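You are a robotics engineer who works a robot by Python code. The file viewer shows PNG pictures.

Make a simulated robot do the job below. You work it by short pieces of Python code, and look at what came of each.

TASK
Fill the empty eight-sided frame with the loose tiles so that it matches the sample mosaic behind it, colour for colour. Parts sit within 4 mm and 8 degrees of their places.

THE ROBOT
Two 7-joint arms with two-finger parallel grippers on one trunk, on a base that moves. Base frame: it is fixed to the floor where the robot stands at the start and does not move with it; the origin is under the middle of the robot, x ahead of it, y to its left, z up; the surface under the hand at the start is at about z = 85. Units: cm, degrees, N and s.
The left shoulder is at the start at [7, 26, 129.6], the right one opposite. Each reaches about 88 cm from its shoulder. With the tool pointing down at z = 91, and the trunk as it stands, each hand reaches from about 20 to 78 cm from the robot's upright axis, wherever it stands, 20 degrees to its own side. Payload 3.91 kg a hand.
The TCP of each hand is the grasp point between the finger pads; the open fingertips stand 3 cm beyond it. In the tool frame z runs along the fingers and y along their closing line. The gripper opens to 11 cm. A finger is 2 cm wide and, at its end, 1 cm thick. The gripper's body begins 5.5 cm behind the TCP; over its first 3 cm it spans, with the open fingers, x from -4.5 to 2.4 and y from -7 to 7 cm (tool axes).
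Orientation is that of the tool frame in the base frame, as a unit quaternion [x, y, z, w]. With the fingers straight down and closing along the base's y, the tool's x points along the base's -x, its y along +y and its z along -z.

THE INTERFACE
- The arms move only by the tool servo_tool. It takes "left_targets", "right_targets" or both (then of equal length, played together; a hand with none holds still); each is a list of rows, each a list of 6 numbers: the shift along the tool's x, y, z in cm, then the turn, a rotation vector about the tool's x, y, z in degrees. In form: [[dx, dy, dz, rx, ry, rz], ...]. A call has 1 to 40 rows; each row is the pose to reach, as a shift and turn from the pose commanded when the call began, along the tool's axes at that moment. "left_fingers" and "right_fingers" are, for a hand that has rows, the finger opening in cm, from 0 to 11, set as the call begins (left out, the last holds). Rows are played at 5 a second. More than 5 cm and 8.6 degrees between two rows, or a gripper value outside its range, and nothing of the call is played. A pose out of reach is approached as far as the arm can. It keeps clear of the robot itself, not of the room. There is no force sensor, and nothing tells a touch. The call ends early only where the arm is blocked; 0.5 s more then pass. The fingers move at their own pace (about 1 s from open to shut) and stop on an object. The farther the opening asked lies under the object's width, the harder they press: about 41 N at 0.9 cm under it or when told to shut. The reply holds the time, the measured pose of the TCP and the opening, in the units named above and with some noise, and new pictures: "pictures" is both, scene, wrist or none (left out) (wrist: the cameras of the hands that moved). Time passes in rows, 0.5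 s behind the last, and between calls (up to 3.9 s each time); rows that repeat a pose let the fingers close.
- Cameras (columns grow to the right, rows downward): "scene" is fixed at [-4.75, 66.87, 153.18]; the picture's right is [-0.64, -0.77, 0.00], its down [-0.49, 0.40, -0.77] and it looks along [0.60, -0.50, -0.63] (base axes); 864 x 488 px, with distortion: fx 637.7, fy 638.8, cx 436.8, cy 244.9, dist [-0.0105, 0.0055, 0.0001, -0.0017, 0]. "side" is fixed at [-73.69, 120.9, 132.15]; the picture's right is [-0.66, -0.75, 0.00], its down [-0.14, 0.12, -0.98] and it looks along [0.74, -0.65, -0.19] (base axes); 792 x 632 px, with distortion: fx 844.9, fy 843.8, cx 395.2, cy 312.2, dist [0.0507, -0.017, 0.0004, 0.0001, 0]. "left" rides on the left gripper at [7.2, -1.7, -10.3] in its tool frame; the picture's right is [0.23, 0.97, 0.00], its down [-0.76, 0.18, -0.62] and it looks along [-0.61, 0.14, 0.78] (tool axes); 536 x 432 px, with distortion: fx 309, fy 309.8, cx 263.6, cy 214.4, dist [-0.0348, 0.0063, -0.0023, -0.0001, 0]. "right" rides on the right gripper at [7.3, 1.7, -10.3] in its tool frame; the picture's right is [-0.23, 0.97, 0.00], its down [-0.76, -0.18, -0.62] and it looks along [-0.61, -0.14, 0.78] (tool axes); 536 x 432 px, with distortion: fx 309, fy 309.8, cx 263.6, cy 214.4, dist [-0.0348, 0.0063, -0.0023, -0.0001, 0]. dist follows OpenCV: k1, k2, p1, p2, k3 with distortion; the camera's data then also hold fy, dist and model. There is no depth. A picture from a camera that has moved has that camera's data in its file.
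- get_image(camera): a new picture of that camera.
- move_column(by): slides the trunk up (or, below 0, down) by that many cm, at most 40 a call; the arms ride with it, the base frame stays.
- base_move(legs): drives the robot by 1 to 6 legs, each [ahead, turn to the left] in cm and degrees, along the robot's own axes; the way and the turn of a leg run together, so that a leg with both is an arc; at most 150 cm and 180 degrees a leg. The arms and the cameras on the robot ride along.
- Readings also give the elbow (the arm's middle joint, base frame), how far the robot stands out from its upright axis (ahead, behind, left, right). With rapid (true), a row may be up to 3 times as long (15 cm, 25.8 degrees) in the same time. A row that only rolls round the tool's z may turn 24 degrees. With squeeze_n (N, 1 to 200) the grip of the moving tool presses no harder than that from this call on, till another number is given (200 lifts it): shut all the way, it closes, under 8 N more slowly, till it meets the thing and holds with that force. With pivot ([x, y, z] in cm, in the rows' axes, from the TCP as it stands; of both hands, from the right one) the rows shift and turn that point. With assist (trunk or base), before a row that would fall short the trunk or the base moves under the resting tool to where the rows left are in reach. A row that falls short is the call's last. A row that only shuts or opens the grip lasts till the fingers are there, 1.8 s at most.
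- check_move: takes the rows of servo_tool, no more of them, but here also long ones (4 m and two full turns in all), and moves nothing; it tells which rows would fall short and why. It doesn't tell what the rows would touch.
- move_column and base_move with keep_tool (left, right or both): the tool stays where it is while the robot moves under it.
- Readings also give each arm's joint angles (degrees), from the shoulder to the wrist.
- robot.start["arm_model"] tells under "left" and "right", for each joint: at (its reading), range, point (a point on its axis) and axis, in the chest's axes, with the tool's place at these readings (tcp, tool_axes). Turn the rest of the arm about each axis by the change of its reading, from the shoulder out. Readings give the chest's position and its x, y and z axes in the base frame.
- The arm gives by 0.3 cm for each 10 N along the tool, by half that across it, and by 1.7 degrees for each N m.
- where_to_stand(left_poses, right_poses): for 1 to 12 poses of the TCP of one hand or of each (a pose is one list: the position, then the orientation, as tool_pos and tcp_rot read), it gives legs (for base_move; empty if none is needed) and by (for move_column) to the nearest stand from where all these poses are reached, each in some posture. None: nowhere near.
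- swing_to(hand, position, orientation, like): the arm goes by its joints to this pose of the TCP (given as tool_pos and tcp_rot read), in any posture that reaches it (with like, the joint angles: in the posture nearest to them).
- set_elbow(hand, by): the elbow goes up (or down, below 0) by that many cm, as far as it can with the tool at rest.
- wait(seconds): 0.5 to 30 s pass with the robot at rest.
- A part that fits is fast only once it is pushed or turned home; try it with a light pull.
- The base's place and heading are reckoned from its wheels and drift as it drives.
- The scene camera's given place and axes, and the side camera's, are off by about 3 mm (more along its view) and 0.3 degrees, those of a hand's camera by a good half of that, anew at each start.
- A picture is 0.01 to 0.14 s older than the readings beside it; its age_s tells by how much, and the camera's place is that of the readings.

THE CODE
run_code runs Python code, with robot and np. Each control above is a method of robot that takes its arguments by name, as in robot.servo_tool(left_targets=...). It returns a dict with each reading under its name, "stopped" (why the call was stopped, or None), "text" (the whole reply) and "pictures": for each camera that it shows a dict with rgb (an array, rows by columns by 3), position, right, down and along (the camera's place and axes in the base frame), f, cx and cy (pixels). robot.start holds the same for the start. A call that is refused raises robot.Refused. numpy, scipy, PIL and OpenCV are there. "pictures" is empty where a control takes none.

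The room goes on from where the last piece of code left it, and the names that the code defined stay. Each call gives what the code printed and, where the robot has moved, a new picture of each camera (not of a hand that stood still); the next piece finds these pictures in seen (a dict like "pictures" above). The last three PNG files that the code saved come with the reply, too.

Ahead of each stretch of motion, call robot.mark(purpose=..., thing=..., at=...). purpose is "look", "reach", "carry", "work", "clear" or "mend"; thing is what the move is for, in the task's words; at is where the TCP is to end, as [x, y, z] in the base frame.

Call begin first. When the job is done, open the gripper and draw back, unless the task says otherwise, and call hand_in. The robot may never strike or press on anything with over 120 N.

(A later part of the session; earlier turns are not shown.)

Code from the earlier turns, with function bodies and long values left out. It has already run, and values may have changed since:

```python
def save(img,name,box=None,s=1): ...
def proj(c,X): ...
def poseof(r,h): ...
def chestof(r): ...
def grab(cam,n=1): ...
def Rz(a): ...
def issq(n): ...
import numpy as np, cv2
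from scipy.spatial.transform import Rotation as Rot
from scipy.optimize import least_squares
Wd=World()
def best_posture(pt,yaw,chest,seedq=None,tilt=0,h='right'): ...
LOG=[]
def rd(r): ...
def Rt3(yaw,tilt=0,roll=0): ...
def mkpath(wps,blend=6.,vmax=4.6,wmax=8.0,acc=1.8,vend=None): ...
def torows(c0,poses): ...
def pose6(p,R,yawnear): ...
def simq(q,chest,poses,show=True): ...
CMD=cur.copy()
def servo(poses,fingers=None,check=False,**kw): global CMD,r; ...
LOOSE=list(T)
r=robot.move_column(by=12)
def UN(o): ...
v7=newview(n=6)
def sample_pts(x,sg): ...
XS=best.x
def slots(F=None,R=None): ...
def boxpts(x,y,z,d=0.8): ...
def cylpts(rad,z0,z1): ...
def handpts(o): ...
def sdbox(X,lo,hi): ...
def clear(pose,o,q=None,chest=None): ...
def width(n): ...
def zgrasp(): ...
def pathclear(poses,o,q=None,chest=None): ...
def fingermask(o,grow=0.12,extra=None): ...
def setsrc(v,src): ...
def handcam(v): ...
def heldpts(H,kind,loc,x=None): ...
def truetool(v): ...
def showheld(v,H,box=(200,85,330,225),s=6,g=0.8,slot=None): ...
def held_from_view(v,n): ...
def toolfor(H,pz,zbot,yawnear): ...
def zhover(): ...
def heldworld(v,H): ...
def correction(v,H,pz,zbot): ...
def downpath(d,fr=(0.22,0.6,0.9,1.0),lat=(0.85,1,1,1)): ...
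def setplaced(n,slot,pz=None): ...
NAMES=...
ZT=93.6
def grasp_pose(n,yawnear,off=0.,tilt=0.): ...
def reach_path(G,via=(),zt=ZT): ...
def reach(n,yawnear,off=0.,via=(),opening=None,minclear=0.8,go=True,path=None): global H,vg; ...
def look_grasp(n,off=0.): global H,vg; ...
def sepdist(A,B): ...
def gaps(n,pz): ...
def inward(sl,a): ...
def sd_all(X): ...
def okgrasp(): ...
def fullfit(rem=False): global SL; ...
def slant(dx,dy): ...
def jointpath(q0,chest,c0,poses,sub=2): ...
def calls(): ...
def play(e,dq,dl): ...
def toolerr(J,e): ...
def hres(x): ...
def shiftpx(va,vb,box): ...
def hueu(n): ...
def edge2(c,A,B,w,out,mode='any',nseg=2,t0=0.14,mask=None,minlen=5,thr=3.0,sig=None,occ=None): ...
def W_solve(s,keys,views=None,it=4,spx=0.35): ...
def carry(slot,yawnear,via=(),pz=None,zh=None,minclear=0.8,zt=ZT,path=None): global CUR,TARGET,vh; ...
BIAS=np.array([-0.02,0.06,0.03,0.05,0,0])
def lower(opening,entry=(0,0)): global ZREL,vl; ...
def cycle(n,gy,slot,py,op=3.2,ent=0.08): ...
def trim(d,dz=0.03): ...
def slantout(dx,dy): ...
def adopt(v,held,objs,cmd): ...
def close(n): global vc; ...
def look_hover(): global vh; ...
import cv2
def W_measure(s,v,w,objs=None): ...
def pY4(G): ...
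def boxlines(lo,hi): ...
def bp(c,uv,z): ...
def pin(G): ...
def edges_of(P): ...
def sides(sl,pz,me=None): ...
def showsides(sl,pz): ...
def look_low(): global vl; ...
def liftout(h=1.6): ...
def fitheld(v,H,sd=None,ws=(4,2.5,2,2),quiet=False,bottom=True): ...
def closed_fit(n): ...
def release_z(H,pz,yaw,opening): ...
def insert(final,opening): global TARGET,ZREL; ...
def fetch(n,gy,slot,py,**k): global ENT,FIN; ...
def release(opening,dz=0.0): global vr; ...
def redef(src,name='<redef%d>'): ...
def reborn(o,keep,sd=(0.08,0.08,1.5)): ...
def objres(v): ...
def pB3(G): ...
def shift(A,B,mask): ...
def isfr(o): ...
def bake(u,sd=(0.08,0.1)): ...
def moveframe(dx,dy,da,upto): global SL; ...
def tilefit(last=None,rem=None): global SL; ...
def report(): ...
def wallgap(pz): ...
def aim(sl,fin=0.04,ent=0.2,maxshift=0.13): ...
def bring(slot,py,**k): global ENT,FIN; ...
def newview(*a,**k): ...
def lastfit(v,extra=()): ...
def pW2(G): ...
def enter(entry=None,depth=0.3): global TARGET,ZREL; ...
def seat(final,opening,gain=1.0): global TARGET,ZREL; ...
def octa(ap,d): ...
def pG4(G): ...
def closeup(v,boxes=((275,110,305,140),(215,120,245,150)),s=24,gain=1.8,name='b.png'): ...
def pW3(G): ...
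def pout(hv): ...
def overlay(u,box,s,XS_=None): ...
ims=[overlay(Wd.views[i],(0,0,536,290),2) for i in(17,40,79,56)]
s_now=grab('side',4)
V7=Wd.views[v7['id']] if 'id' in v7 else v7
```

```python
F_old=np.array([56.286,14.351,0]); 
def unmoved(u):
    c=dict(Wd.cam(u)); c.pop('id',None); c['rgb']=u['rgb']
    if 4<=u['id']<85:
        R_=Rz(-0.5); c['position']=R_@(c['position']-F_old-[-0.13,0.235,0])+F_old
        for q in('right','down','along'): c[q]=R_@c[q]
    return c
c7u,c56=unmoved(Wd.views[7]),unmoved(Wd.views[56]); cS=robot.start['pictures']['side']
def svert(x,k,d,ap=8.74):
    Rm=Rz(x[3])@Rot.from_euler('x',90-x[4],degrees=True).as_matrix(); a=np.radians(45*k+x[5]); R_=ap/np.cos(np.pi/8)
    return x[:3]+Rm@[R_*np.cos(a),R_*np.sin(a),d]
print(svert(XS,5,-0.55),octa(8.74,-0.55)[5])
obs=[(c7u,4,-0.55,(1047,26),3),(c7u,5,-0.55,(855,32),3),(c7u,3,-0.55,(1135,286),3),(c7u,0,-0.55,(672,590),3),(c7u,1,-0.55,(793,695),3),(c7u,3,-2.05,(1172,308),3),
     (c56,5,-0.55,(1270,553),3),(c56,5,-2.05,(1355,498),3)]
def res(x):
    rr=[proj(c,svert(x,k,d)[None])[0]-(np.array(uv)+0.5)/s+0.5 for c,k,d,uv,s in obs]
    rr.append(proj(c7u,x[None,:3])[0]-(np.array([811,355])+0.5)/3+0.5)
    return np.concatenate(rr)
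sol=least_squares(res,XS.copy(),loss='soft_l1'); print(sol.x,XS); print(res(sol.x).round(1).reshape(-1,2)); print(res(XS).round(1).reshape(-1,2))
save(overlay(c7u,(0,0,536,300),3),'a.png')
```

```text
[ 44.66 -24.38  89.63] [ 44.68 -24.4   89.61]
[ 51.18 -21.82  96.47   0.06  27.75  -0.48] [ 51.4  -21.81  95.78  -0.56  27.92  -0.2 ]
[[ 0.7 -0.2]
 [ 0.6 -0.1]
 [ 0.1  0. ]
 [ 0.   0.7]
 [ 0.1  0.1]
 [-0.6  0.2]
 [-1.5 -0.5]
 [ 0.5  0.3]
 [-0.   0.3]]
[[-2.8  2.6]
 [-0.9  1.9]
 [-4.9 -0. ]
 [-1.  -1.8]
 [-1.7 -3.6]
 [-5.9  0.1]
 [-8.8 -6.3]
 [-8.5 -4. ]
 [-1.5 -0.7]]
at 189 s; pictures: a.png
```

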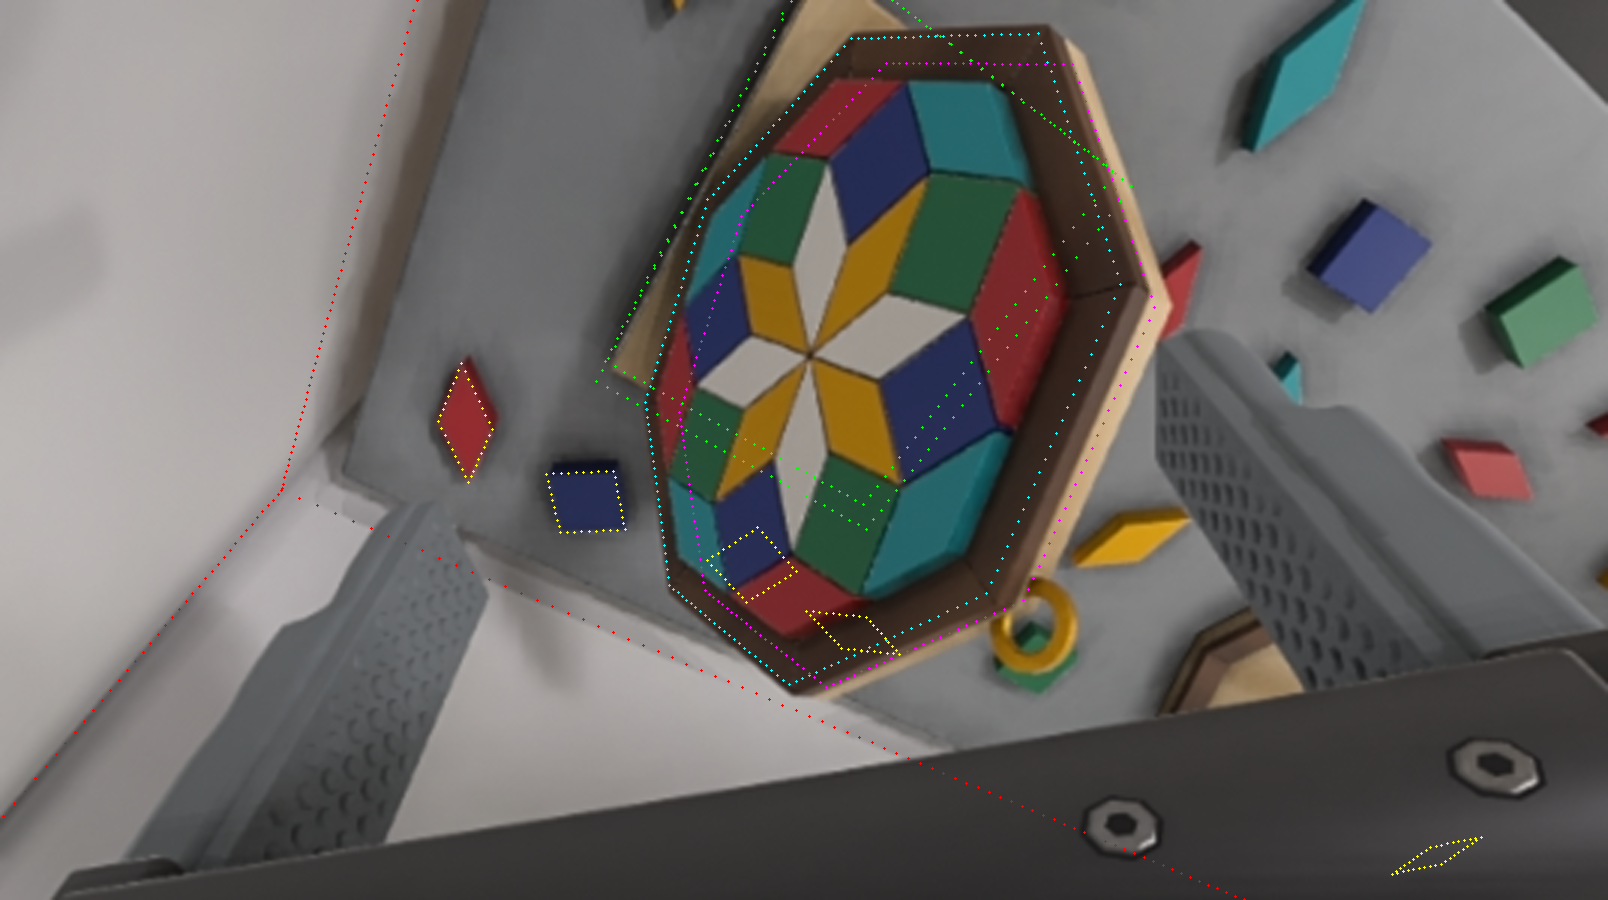

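```python
XS=sol.x.copy(); Rm=Rz(XS[3])@Rot.from_euler('x',90-XS[4],degrees=True).as_matrix()@Rz(XS[5]); s_right,s_up,s_n=Rm.T
def gp(n,y,off=0,dx=0):
    g=grasp_pose(n,y,off); g[:2]-=(Rz(g[3])@[dx,0,0])[:2]; return g
def allclear(g,o):
    X=handpts(o)@Rt3(*g[3:]).T+g[:3]; return {k:round(float(v.min()),2) for k,v in sd_all(X).items() if v.min()<2.5}
for n,ys in(('R4',(0,45)),('B4',(35,-55,125)),('G3',(-22,68)),('W4',(69,114,-66)),('Y1',(70,116)),('B1',(51,-39,141)),('W1',(5,-40,140))):
    for y in ys:
        best=[]
        for off in np.arange(-2.5,2.6,0.25):
            for dx in((-0.7,0,0.7) if issq(n) else (-0.4,0,0.4)):
                g=gp(n,y,off,dx); best.append((clear(g,width(n)+1.15+2*max(0,abs(off)-0.15))[0],off,dx))
        b=max(best,key=lambda t:min(t[0],1.3)-0.15*abs(t[1])-0.1*abs(t[2]))
        print(n,round(gp(n,y)[3]),'centred',allclear(gp(n,y),width(n)+1.15),'| best off',b[1],'dx',b[2],allclear(gp(n,y,b[1],b[2]),width(n)+1.15+2*max(0,abs(b[1])-0.15)))
```

```text
R4 0 centred {'rightwall': 0.62} | best off 0.75 dx 0 {'rightwall': 1.37}
R4 45 centred {'backwall': 2.26, 'rightwall': -0.01} | best off 1.25 dx -0.4 {'rightwall': 1.17, 'sample': 1.81, 'easel': 1.35}
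B4 35 centred {'backwall': 1.92, 'sample': -0.43} | best off -2.25 dx 0.7 {'backwall': 1.29, 'sample': 1.22}
B4 -55 centred {'backwall': 0.94, 'sample': 1.81} | best off 0.0 dx 0.7 {'backwall': 1.32, 'sample': 1.55, 'easel': 2.28}
B4 125 centred {'backwall': 0.94, 'rightwall': 2.05, 'sample': 0.49} | best off 0.5 dx 0.7 {'backwall': 0.98, 'rightwall': 1.19, 'sample': 1.02, 'easel': 2.37}
G3 -22 centred {'sample': -0.55} | best off 2.5 dx -0.7 {'backwall': 1.2, 'sample': 1.27}
G3 68 centred {'backwall': 1.53, 'sample': 0.89, 'easel': 1.63} | best off 0.0 dx 0 {'backwall': 1.53, 'sample': 0.89, 'easel': 1.63}
W4 69 centred {'backwall': 0.58, 'sample': -0.37} | best off -0.5 dx 0 {'backwall': 0.12, 'sample': 0.03}
W4 114 centred {'backwall': 0.58} | best off 0.75 dx 0 {'backwall': 1.27, 'easel': 2.45}
W4 -66 centred {'backwall': 0.58} | best off -0.75 dx 0 {'backwall': 1.27, 'easel': 2.45}
Y1 71 centred {'backwall': 0.52, 'sign': 0.22} | best off 0.0 dx 0.4 {'backwall': 0.66, 'flask': 2.31, 'sign': 0.6}
Y1 116 centred {'backwall': 0.52, 'flask': 0.91, 'sign': 0.24} | best off 0.25 dx 0.4 {'backwall': 0.58, 'flask': 0.44, 'sign': 0.71}
B1 51 centred {'backwall': 1.26, 'flask': -0.38} | best off -0.25 dx 0 {'backwall': 1.07, 'flask': -0.26}
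B1 -39 centred {'backwall': 1.6, 'flask': 1.94} | best off 0.0 dx 0 {'backwall': 1.6, 'flask': 1.94}
B1 141 centred {'backwall': -0.01, 'flask': 1.94} | best off 1.25 dx -0.7 {'backwall': 1.34, 'flask': 2.32}
W1 4 centred {} | best off 0.0 dx 0 {}
W1 -41 centred {} | best off 0.0 dx 0 {}
W1 139 centred {} | best off 0.0 dx 0 {}
at 189 s; pictures: none, as the robot has not moved
```

```python
G=gp('R4',0,0.6); print(G)
DZ=12.5; ZO=G[2]+DZ
p=mkpath([CMD,np.r_[CMD[:2],ZT+1,CMD[3:]],[63.5,-6,ZO,15,0,0],[64.4,-18,ZO+0.5,0,0,0],[G[0],G[1]+0.4,ZO+1.2,G[3],0,0]],blend=[2.6,6,4],acc=1.7,vend=1.0)
q=np.array(r['right_joint angles']); ch=chestof(r); Q=simq(q,ch,p,False)
for a,b in zip(p,Q): print(a[:4].round(1),b[:8].round(0),[round(x,1) if not isinstance(x,str) else x for x in clear(a,4.1,b[:7],ch)])
print(robot.check_move(right_targets=torows(CMD,p))['text'][:300])
qe=Q[-1,:7]
for dz in(0,3,6,9,12.5):
    c2=(ch[0]-[0,0,dz],ch[1]); a=p[-1]-[0,0,dz,0,0,0]; print(dz,clear(a,4.1,qe,c2))
c2=(ch[0]-[0,0,DZ],ch[1]); Q2=simq(qe,c2,[G])
for nm,pt,yaw in(('o7',(61,9.8,90),25),('q6',(58.3,9.8,90),70),('B4',(65,-24,89),-55),('G3',(64,-16.5,89),68),('W4',(64.4,-10.6,89),114),('s7',(58.3,12.7,90),160),('q7',(61,12.6,90),25),('q0',(60.8,16.8,90),160),('q0',(60.8,16.8,90),-20),('s2',(56,17.4,90),70),('s1',(58,16.7,90),25),('Y1',(63,47.8,89),71),('B1',(63,39.4,89),51),('B1',(63,39.4,89),141),('W1',(60.6,29.6,89),4),('W1',(60.6,29.6,89),-41),('W1',(60.6,29.6,89),139)):
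    b=best_posture(pt,yaw,c2); print(nm,yaw,b[0].round(0),round(b[1],1),clear(np.r_[pt,yaw,0,0],3.2,b[0],c2))
```

```text
[ 64.43 -29.54  88.93  -0.09   0.     0.  ]
[ 54.1  16.4  91.  115.7] [  74.   34. -119.   97.  -53.  -17.   46.    0.] [np.float64(9.5), 'arm_backwall']
[ 54.1  16.3  93.6 115.1] [  77.   35. -118.  101.  -56.  -16.   49.    0.] [np.float64(9.5), 'arm_backwall']
[ 54.8  14.8  95.1 108.2] [  79.   38. -117.  102.  -58.  -15.   55.    0.] [np.float64(9.0), 'arm_backwall']
[ 55.5  13.   95.6 100.4] [  79.   41. -117.  101.  -58.  -15.   60.    0.] [np.float64(8.5), 'arm_backwall']
[56.2 11.3 96.2 92.5] [  79.   43. -116.  101.  -59.  -14.   65.    0.] [np.float64(7.9), 'arm_backwall']
[57.   9.5 96.7 84.6] [  80.   45. -115.  100.  -59.  -12.   69.    0.] [np.float64(7.4), 'arm_backwall']
[57.7  7.8 97.2 76.8] [  80.   48. -114.   99.  -60.  -11.   74.    0.] [np.float64(6.9), 'arm_backwall']
[58.5  6.  97.8 68.9] [  80.   50. -113.   98.  -60.  -10.   79.    0.] [np.float64(6.4), 'arm_backwall']
[59.2  4.3 98.3 61.1] [  81.   51. -112.   96.  -61.   -9.   84.    0.] [np.float64(5.9), 'arm_backwall']
[59.9  2.5 98.8 53.2] [  81.   53. -112.   94.  -62.   -7.   88.    0.] [np.float64(5.4), 'arm_backwall']
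[60.7  0.8 99.4 45.4] [  81.   55. -111.   92.  -62.   -6.   93.    0.] [np.float64(4.9), 'arm_backwall']
[61.4 -1.  99.9 37.5] [  82.   56. -110.   90.  -63.   -5.   98.    0.] [np.float64(4.4), 'arm_backwall']
[ 62.1  -2.7 100.4  29.7] [  82.   57. -109.   87.  -64.   -3.  102.    0.] [np.float64(3.8), 'arm_backwall']
[ 62.9  -4.6 101.   21.8] [  82.   58. -108.   84.  -64.   -2.  106.    0.] [np.float64(3.3), 'arm_backwall']
[ 63.5  -7.8 101.4  13.9] [  82.   60. -108.   80.  -65.    0.  108.    0.] [np.float64(2.9), 'arm_backwall']
[ 64.  -12.3 101.7   7.2] [  82.   62. -108.   74.  -65.    3.  107.    0.] [np.float64(2.7), 'arm_backwall']
[ 64.3 -16.8 101.9   2.1] [  82.   63. -109.   66.  -65.    7.  104.    0.] [np.float64(2.6), 'arm_backwall']
[ 64.4 -21.1 102.1   0. ] [  82.   62. -111.   56.  -64.   12.   99.    0.] [np.float64(2.6), 'arm_backwall']
[ 64.4 -24.6 102.3  -0.1] [  81.   61. -113.   47.  -64.   17.   92.    0.] [np.float64(2.5), 'arm_backwall']
[ 64.4 -27.  102.5  -0.1] [  80.   59. -116.   38.  -64.   23.   87.    0.] [np.float64(2.3), 'arm_backwall']
[ 64.4 -28.6 102.6  -0.1] [  79.   56. -119.   30.  -63.   29.   84.    0.] [np.float64(2.1), 'arm_backwall']
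[ 64.4 -29.1 102.6  -0.1] [  79.   55. -122.   27.  -62.   32.   83.    0.] [np.float64(1.6), 'rightwall']
every row is in reach
0 (np.float64(1.6181231727622531), 'rightwall')
3 (np.float64(1.6181231727622531), 'rightwall')
6 (np.float64(1.6181231727622531), 'rightwall')
9 (np.float64(1.6181231727622531), 'rightwall')
12.5 (np.float64(1.6181231727622531), 'rightwall')
min [  76.   53. -125.   22.  -59.   37.   84.    0.   46.  -13.  122.] 
max [  75.9   52.5 -125.1   22.   -59.3   37.4   84.3    0.    46.   -13.2  121.6] 
end [  76.   53. -125.   22.  -59.   37.   84.    0.   46.  -13.  122.]
o7 25 [  90.   44. -118.   98.  -62.   -4.  129.] 21.9 (np.float64(4.409403774275876), 'arm_backwall')
q6 70 [  91.   45. -121.  104.  -61.   -6.   89.] 23.3 (np.float64(6.654713440272587), 'backwall')
B4 -55 [  79.   59. -110.   44.  -64.   17.  146.] 19.6 (np.float64(1.0744153375031118), 'backwall')
G3 68 [  86.   62. -117.   68.  -60.    9.   42.] 23.7 (np.float64(0.819018321853591), 'sample')
W4 114 [  86.   59. -116.   75.  -61.    5.    5.] 23.1 (np.float64(1.1661001468536227), 'backwall')
s7 160 [  91.   41. -121.  104.  -61.   -6.    3.] 23.4 (np.float64(3.5638191166639217), 'backwall')
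q7 25 [  91.   39. -121.   98.  -60.   -3.  134.] 23.9 (np.float64(4.418352162335611), 'arm_backwall')
q0 160 [  91.   34. -121.   97.  -60.   -3.    4.] 24.1 (np.float64(0.940819116663917), 'backwall')
q0 -20 [ 71.  38. -84.  90. -83. -14. 171.] -0.9 (np.float64(2.2405606956182735), 'arm_backwall')
s2 70 [  91.   35. -121.  108.  -61.   -8.  102.] 23.2 (np.float64(8.553684137211864), 'arm_backwall')
s1 25 [  91.   35. -121.  104.  -60.   -6.  143.] 23.5 (np.float64(6.87489641361299), 'arm_backwall')
Y1 71 [  84.  -17. -124.   40.  -64.   20.   94.] 6.2 (np.float64(0.591700547225912), 'sign')
B1 51 [  87.   -0. -119.   65.  -62.    9.  119.] 22.2 (np.float64(-0.16088063693654675), 'flask')
B1 141 [  87.   -0. -119.   65.  -62.    9.   29.] 22.2 (np.float64(0.09104616539978849), 'backwall')
W1 4 [  83.   18. -108.   85.  -70.   -5.  165.] 7.4 (np.float64(4.02395152531854), 'arm_backwall')
W1 -41 [ 66.  13. -73.  52. -83. -21. 171.] -6.8 (np.float64(-4.1043827622987665), 'arm_backwall')
W1 139 [  89.   16. -119.   87.  -60.    0.   34.] 23.6 (np.float64(3.0482340338990213), 'backwall')
at 189 s; pictures: scene, side
```

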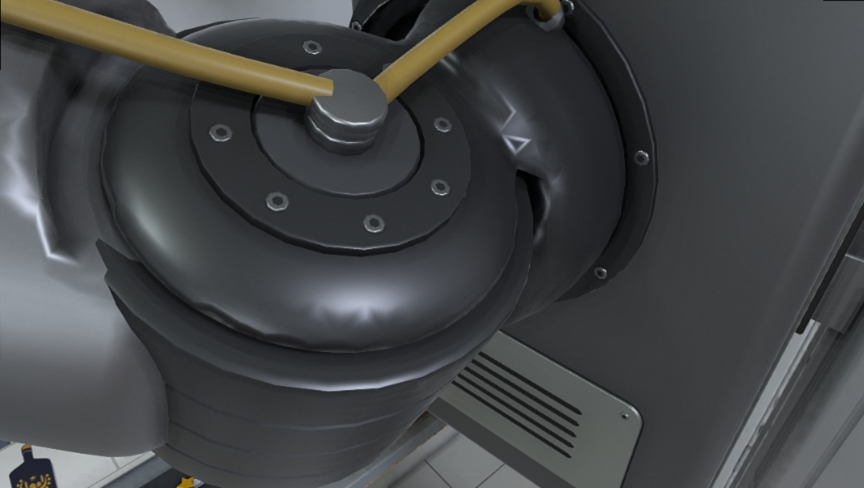

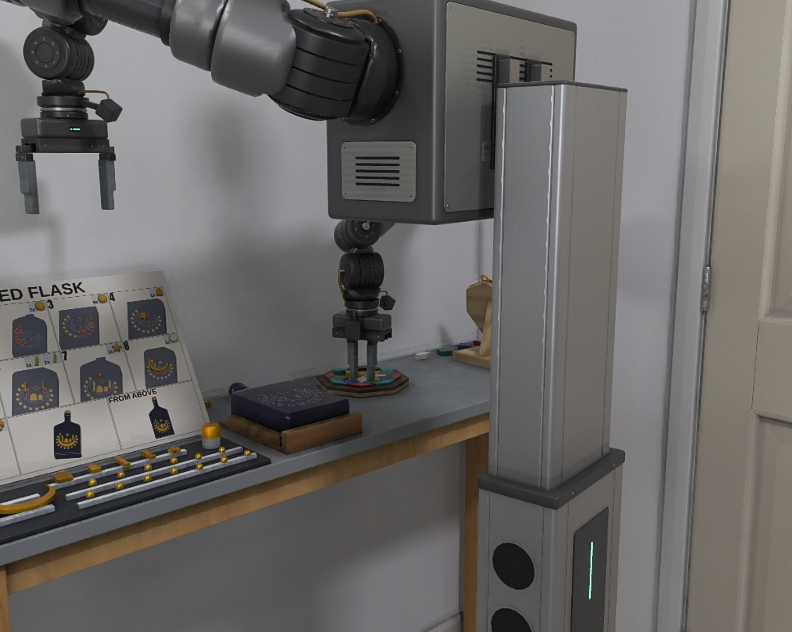

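```python
import inspect
G=gp('R4',0,0.6); DZ=12.5; ZO=G[2]+DZ
p=mkpath([CMD,np.r_[CMD[:2],ZT+1,CMD[3:]],[63.5,-6,ZO,15,0,0],[64.4,-18,ZO+0.5,0,0,0],[G[0],G[1]+0.4,ZO+1.2,G[3],0,0]],blend=[2.6,6,4],acc=1.7,vend=1.0)
c_,mg,Q=pathclear(p,4.1); print(G,p[:4])
assert c_>1.2 and mg>1.5
robot.mark(purpose='reach',thing=NAMES['R'],at=G[:3].round(1).tolist())
servo(p,fingers=4.1,check=True)
v=newview(); print(v['objs']); lastfit(v); print(Wd.p['R4'],Wd.p['B4'])
Wd.show(v,'a.png',(0,0,536,432),2)
```

```text
rows 22 clear 1.6 rightwall @21 margins [88. 57. 25. 25. 19. 83. 64.] ikerr 0.00 qend [  79.   55. -122.   27.  -62.   32.   83.]
[ 64.43 -29.54  88.93  -0.09   0.     0.  ] [[ 54.08  16.44  91.03 115.71   0.     0.  ]
 [ 54.13  16.3   93.59 115.11   0.     0.  ]
 [ 54.78  14.77  95.11 108.21   0.     0.  ]
 [ 55.51  13.02  95.64 100.35   0.     0.  ]]
t 194.1 stopped None n 22 meas [ 64.45 -29.12 102.69   0.11   0.11  -0.  ] err [ 0.02  0.02  0.06  0.2   0.11 -0.  ] open 4.03 
   q [80.7, 56.2, -123.2, 30.2, -61.8, 31.2, 84.8] elbow [45.31, -15.14, 136.25] chest z 141.63
['W4', 'G3', 'R4', 'B4']
view 104 n 69 res 0.2 vcorr [ 0.01  0.02 -0.02 -0.05  0.05  0.03]
[ 64.43 -30.15  22.36] [ 65.12 -24.34  33.65]
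at 194 s; pictures: scene, right, side, a.png
```

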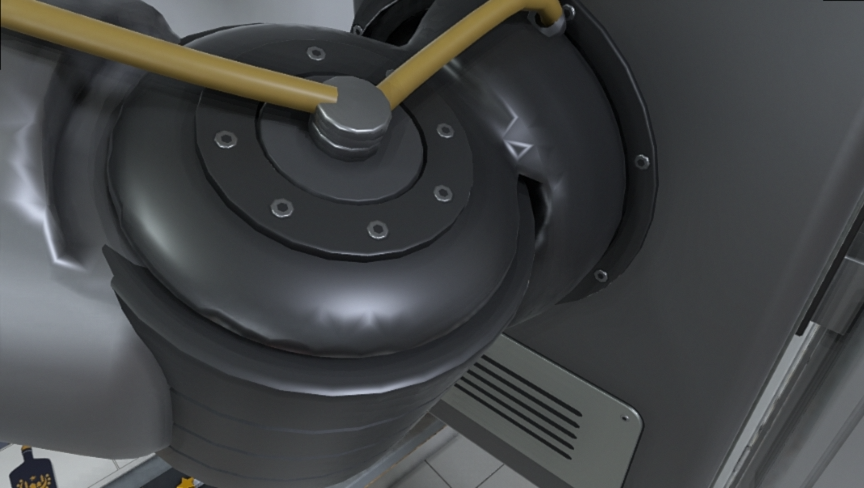

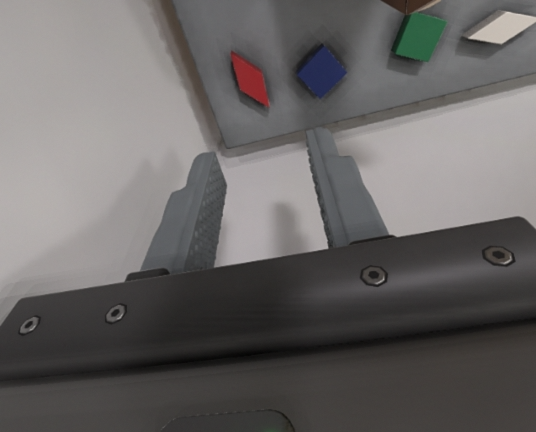

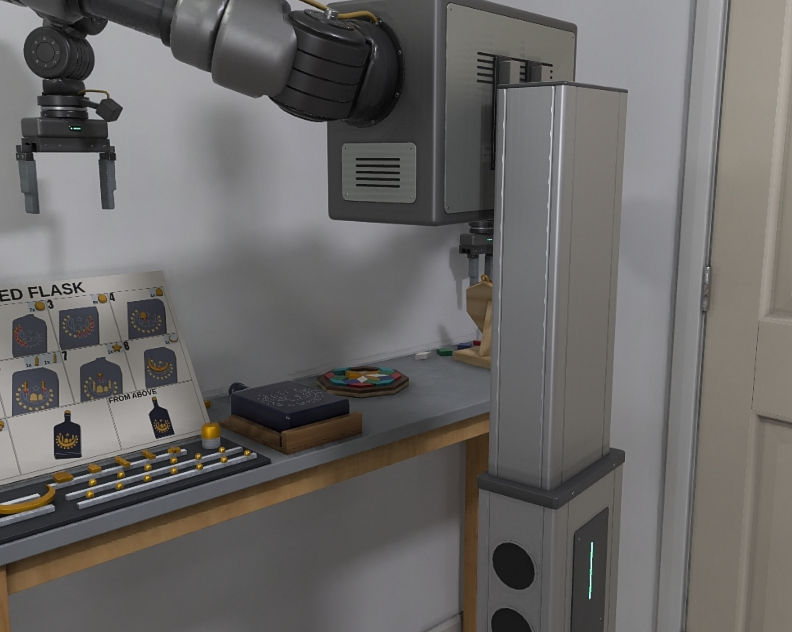

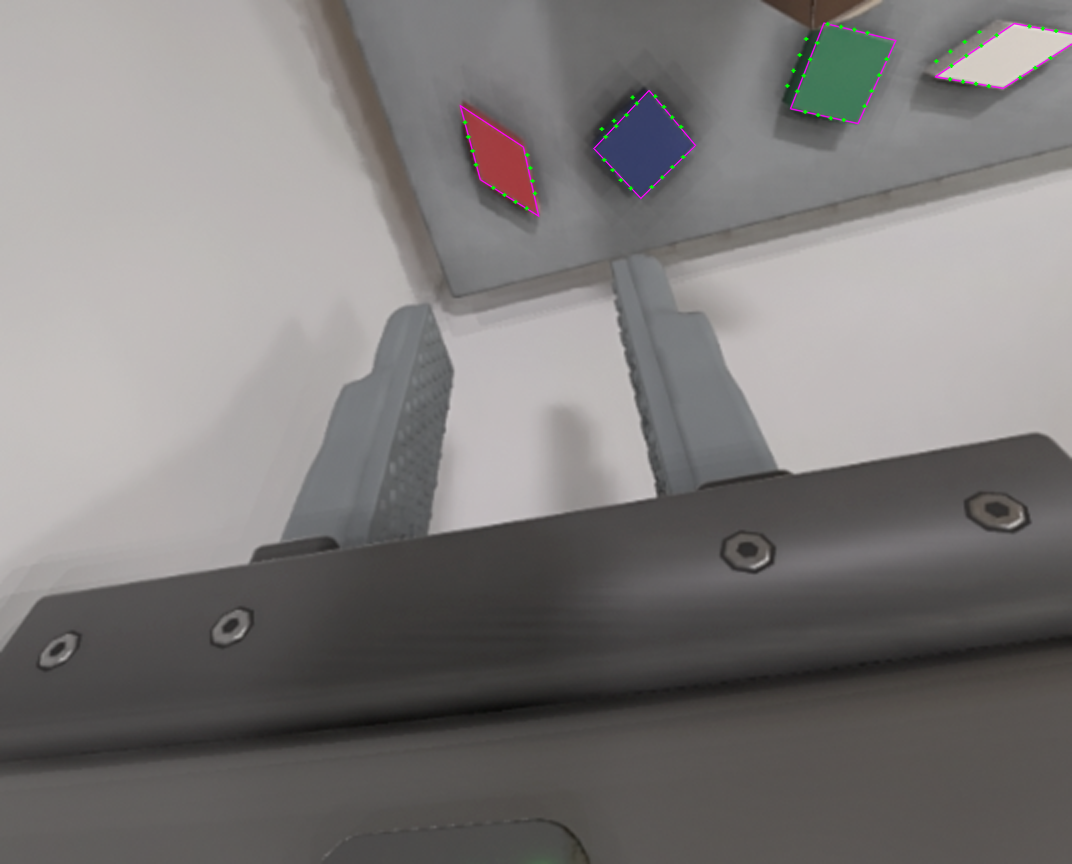

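```python
v104=v
for uv in [(172,0),(198,75),(226,148),(163,3),(190,80),(222,155),(300,140),(536,76),(536,85)]:
    print(uv,np.round(bp(v,uv,85.14),2))
G=gp('R4',0,0.6); print(G)
for z in np.arange(102.7,88.5,-2): print(round(z,1),allclear(np.r_[CMD[:2],z,CMD[3:]],4.1))
print(allclear(G,4.1), allclear(gp('R4',0,0),2.0))
from PIL import Image
Image.fromarray(v['rgb'][0:200,120:360]).resize((1200,1000),Image.LANCZOS).save('b.png')
```

```text
(172, 0) [[ 57.25 -34.5   85.14]]
(198, 75) [[ 62.74 -34.45  85.14]]
(226, 148) [[ 69.79 -34.14  85.14]]
(163, 3) [[ 57.26 -35.23  85.14]]
(190, 80) [[ 62.97 -35.26  85.14]]
(222, 155) [[ 70.43 -34.76  85.14]]
(300, 140) [[ 70.6  -26.91  85.14]]
(536, 76) [[69.24 -5.92 85.14]]
(536, 85) [[70.06 -5.69 85.14]]
[ 64.43 -29.55  88.93  -0.14   0.     0.  ]
102.7 {'rightwall': 1.62}
100.7 {'rightwall': 1.62}
98.7 {'rightwall': 1.62}
96.7 {'rightwall': 1.62}
94.7 {'rightwall': 1.62}
92.7 {'rightwall': 1.62}
90.7 {'rightwall': 1.62, 'sample': 2.42}
88.7 {'rightwall': 1.62, 'sample': 2.37}
{'rightwall': 1.21} {'rightwall': 0.61}
at 194 s; pictures: b.png
```

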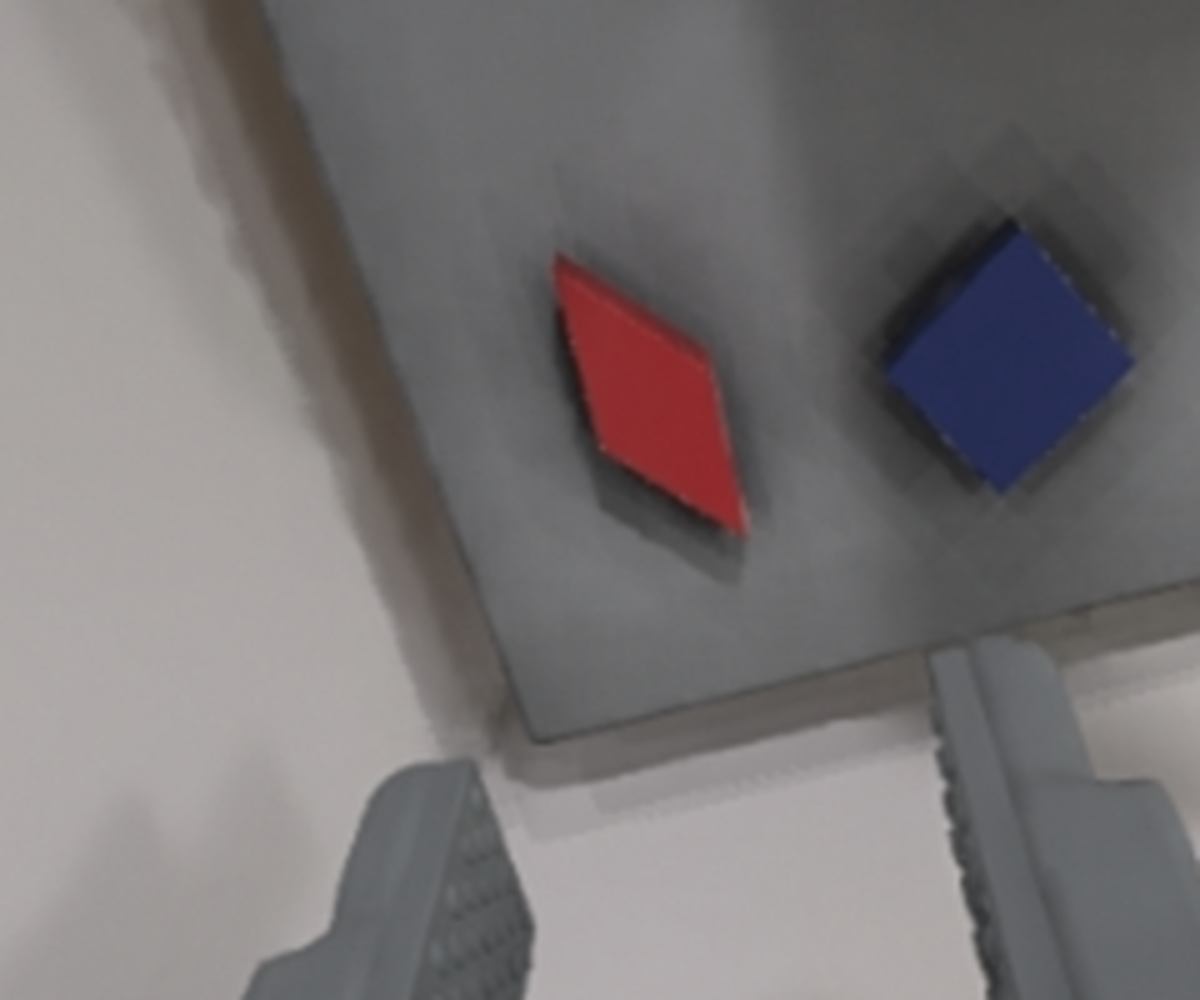

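```python
z0=r['right_tool_pos'][2]
r=robot.move_column(by=-12.5); print(r['text'][:600])
dz=r['right_tool_pos'][2]-z0; print(dz, r['chest position'], r['left_tool_pos'])
CMD=CMD.copy(); CMD[2]-=12.5
d=rd(r); d['cmd']=CMD.copy(); d['poses']=CMD[None].copy(); LOG.append(d)
print(CMD, pose6(*poseof(r,'right'),CMD[3]))
```

```text
t: 196.0
left_tool_pos: [51.61, 73.17, 113.86]
left_tcp_rot: [-0.098, 0.995, 0.0, 0.0]
left_opening: 10.97
left_joint angles: [114.6, 36.8, -108.3, 100.0, -83.6, 18.6, 151.1]
left_elbow: [32.22, 86.68, 141.75]
right_tool_pos: [64.31, -29.18, 90.47]
right_tcp_rot: [-0.001, 1.0, -0.001, 0.0]
right_opening: 4.03
right_joint angles: [80.9, 56.4, -123.5, 30.8, -61.4, 31.1, 85.3]
right_elbow: [45.18, -15.11, 124.19]
trunk travel left (down, up): [-80.3, 13.7]
robot x, y, heading: [5.41, 34.08, 11.2]
stands out: [58.3, 28.4, 54.0, 79.6]
chest position: [5.16, 34.2, 129.2]
chest axes: [[0.9808, 0.1952
-12.219999999999999 [5.16, 34.2, 129.2] [51.61, 73.17, 113.86]
[ 64.43 -29.14  90.13  -0.09   0.     0.  ] [ 64.31 -29.18  90.47   0.11   0.     0.11]
at 196 s; pictures: scene, right, left, side
```

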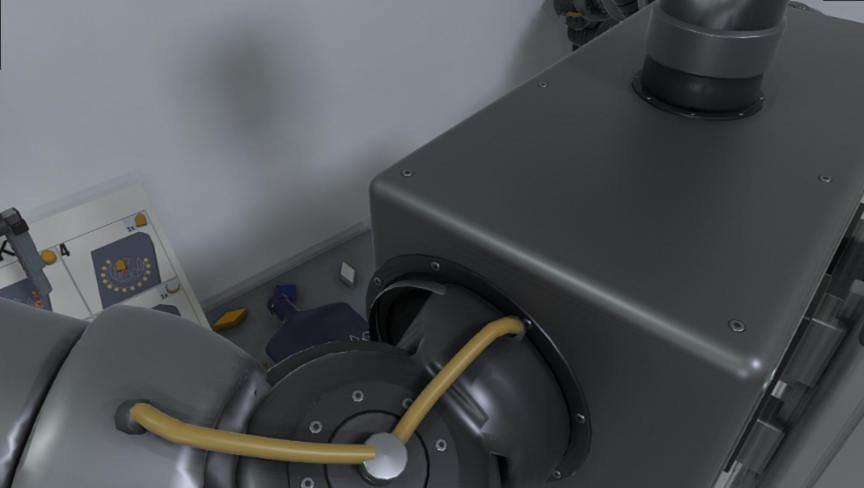

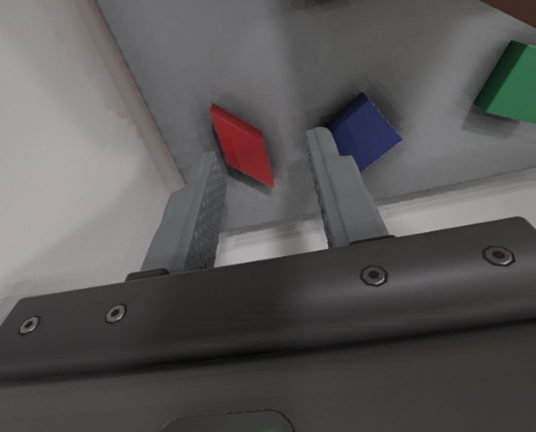

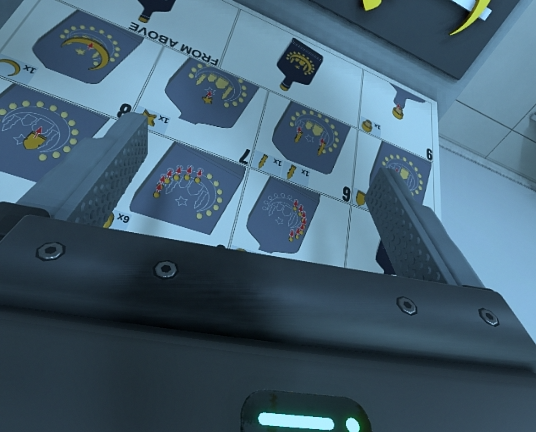

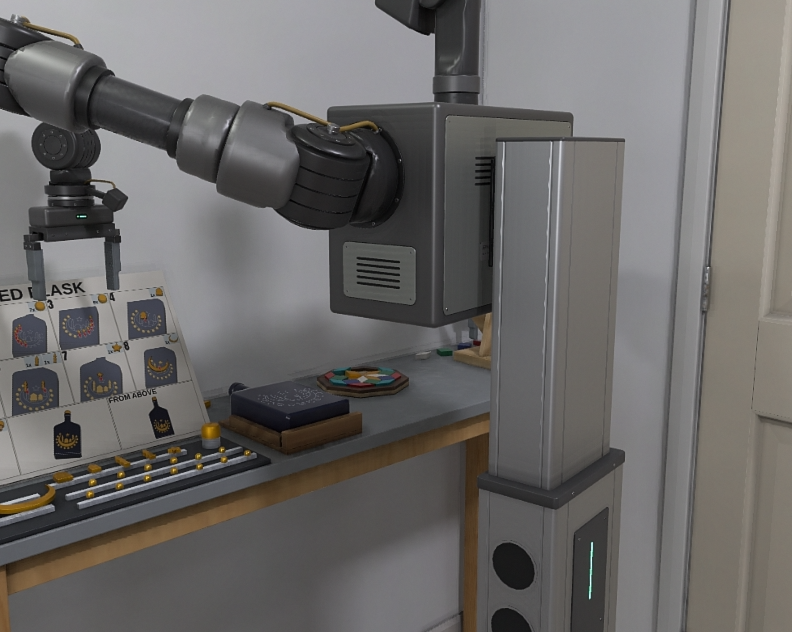

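```python
CMD=np.array([64.33,-29.17,90.45,-0.05,0,0]); LOG[-1]['cmd']=CMD.copy()
v=newview(); print(v['objs']); lastfit(v); print(Wd.p['R4'],Wd.p['B4'])
pt,RH=truetool(v); print('true-cmd',pt-CMD[:3], 'BIAS',BIAS)
G=gp('R4',0,0.5); print(G, allclear(G,4.1))
Wd.show(v,'a.png',(0,0,536,290),3)
d=G-CMD; d[:3]-=(pt-CMD[:3]); print(d)
```

```text
['G3', 'R4', 'B4']
view 105 n 39 res 0.26 vcorr [ 0.06 -0.04  0.18 -0.08  0.02 -0.03]
[ 64.44 -30.16  22.4 ] [ 65.11 -24.34  33.91]
true-cmd [ 0.09  0.03 -0.13] BIAS [-0.02  0.06  0.03  0.05  0.    0.  ]
[ 64.44 -29.66  88.93  -0.1    0.     0.  ] {'rightwall': 1.11}
[ 0.02 -0.51 -1.39 -0.05  0.    0.  ]
at 196 s; pictures: a.png
```

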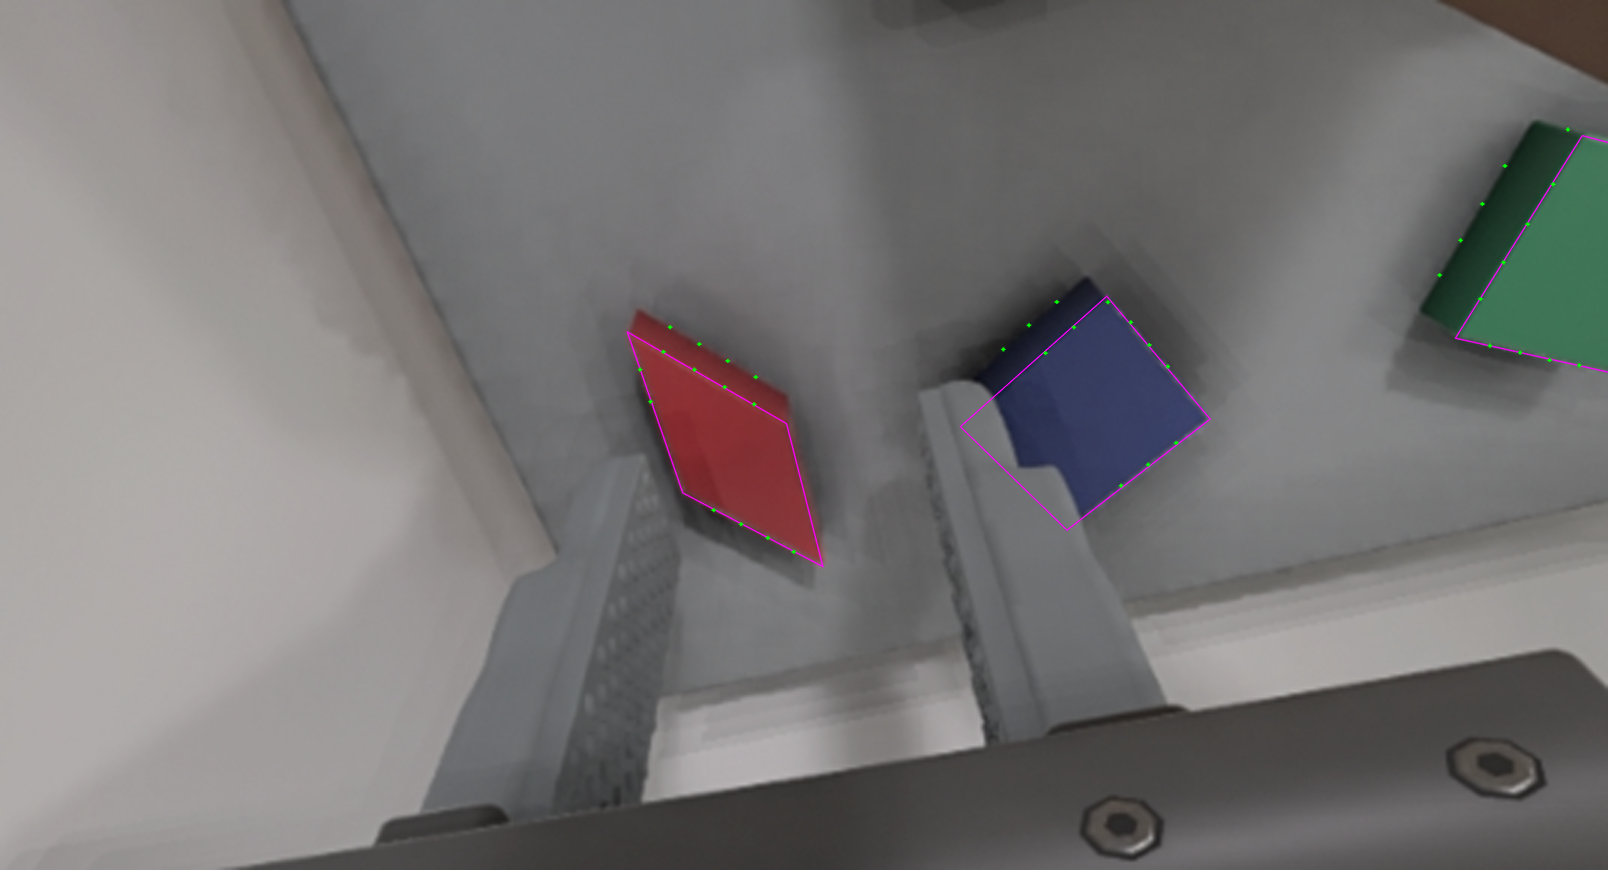

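```python
goal=CMD+d
p=[CMD+d*[.7,.7,.35,.7,0,0],CMD+d*[1,1,.8,1,0,0],goal,goal]
servo(p,check=True); assert r['stopped'] is None
look_grasp('R4',0.5); Wd.show(vg,'a.png',(0,0,536,290),3)
```

```text
t 197.0 stopped None n 4 meas [ 64.5  -29.71  88.83   0.11   0.11  -0.  ] err [ 0.15 -0.03 -0.23  0.21  0.11 -0.  ] open 4.03 
   q [77.2, 53.5, -126.7, 24.9, -58.0, 37.0, 86.1] elbow [45.77, -13.66, 121.99] chest z 129.19
view 106 n 26 res 0.32 vcorr [ 0.06 -0.04  0.01  0.03  0.14  0.04]
true-cmd [ 0.14  0.07 -0.27]
tile in hand before closing [-0.055 -0.552 -2.522] angle 22.21 tilt [-0.09 -0.1 ]
depth 0.48 OK
at 197 s; pictures: scene, right, side, a.png
```

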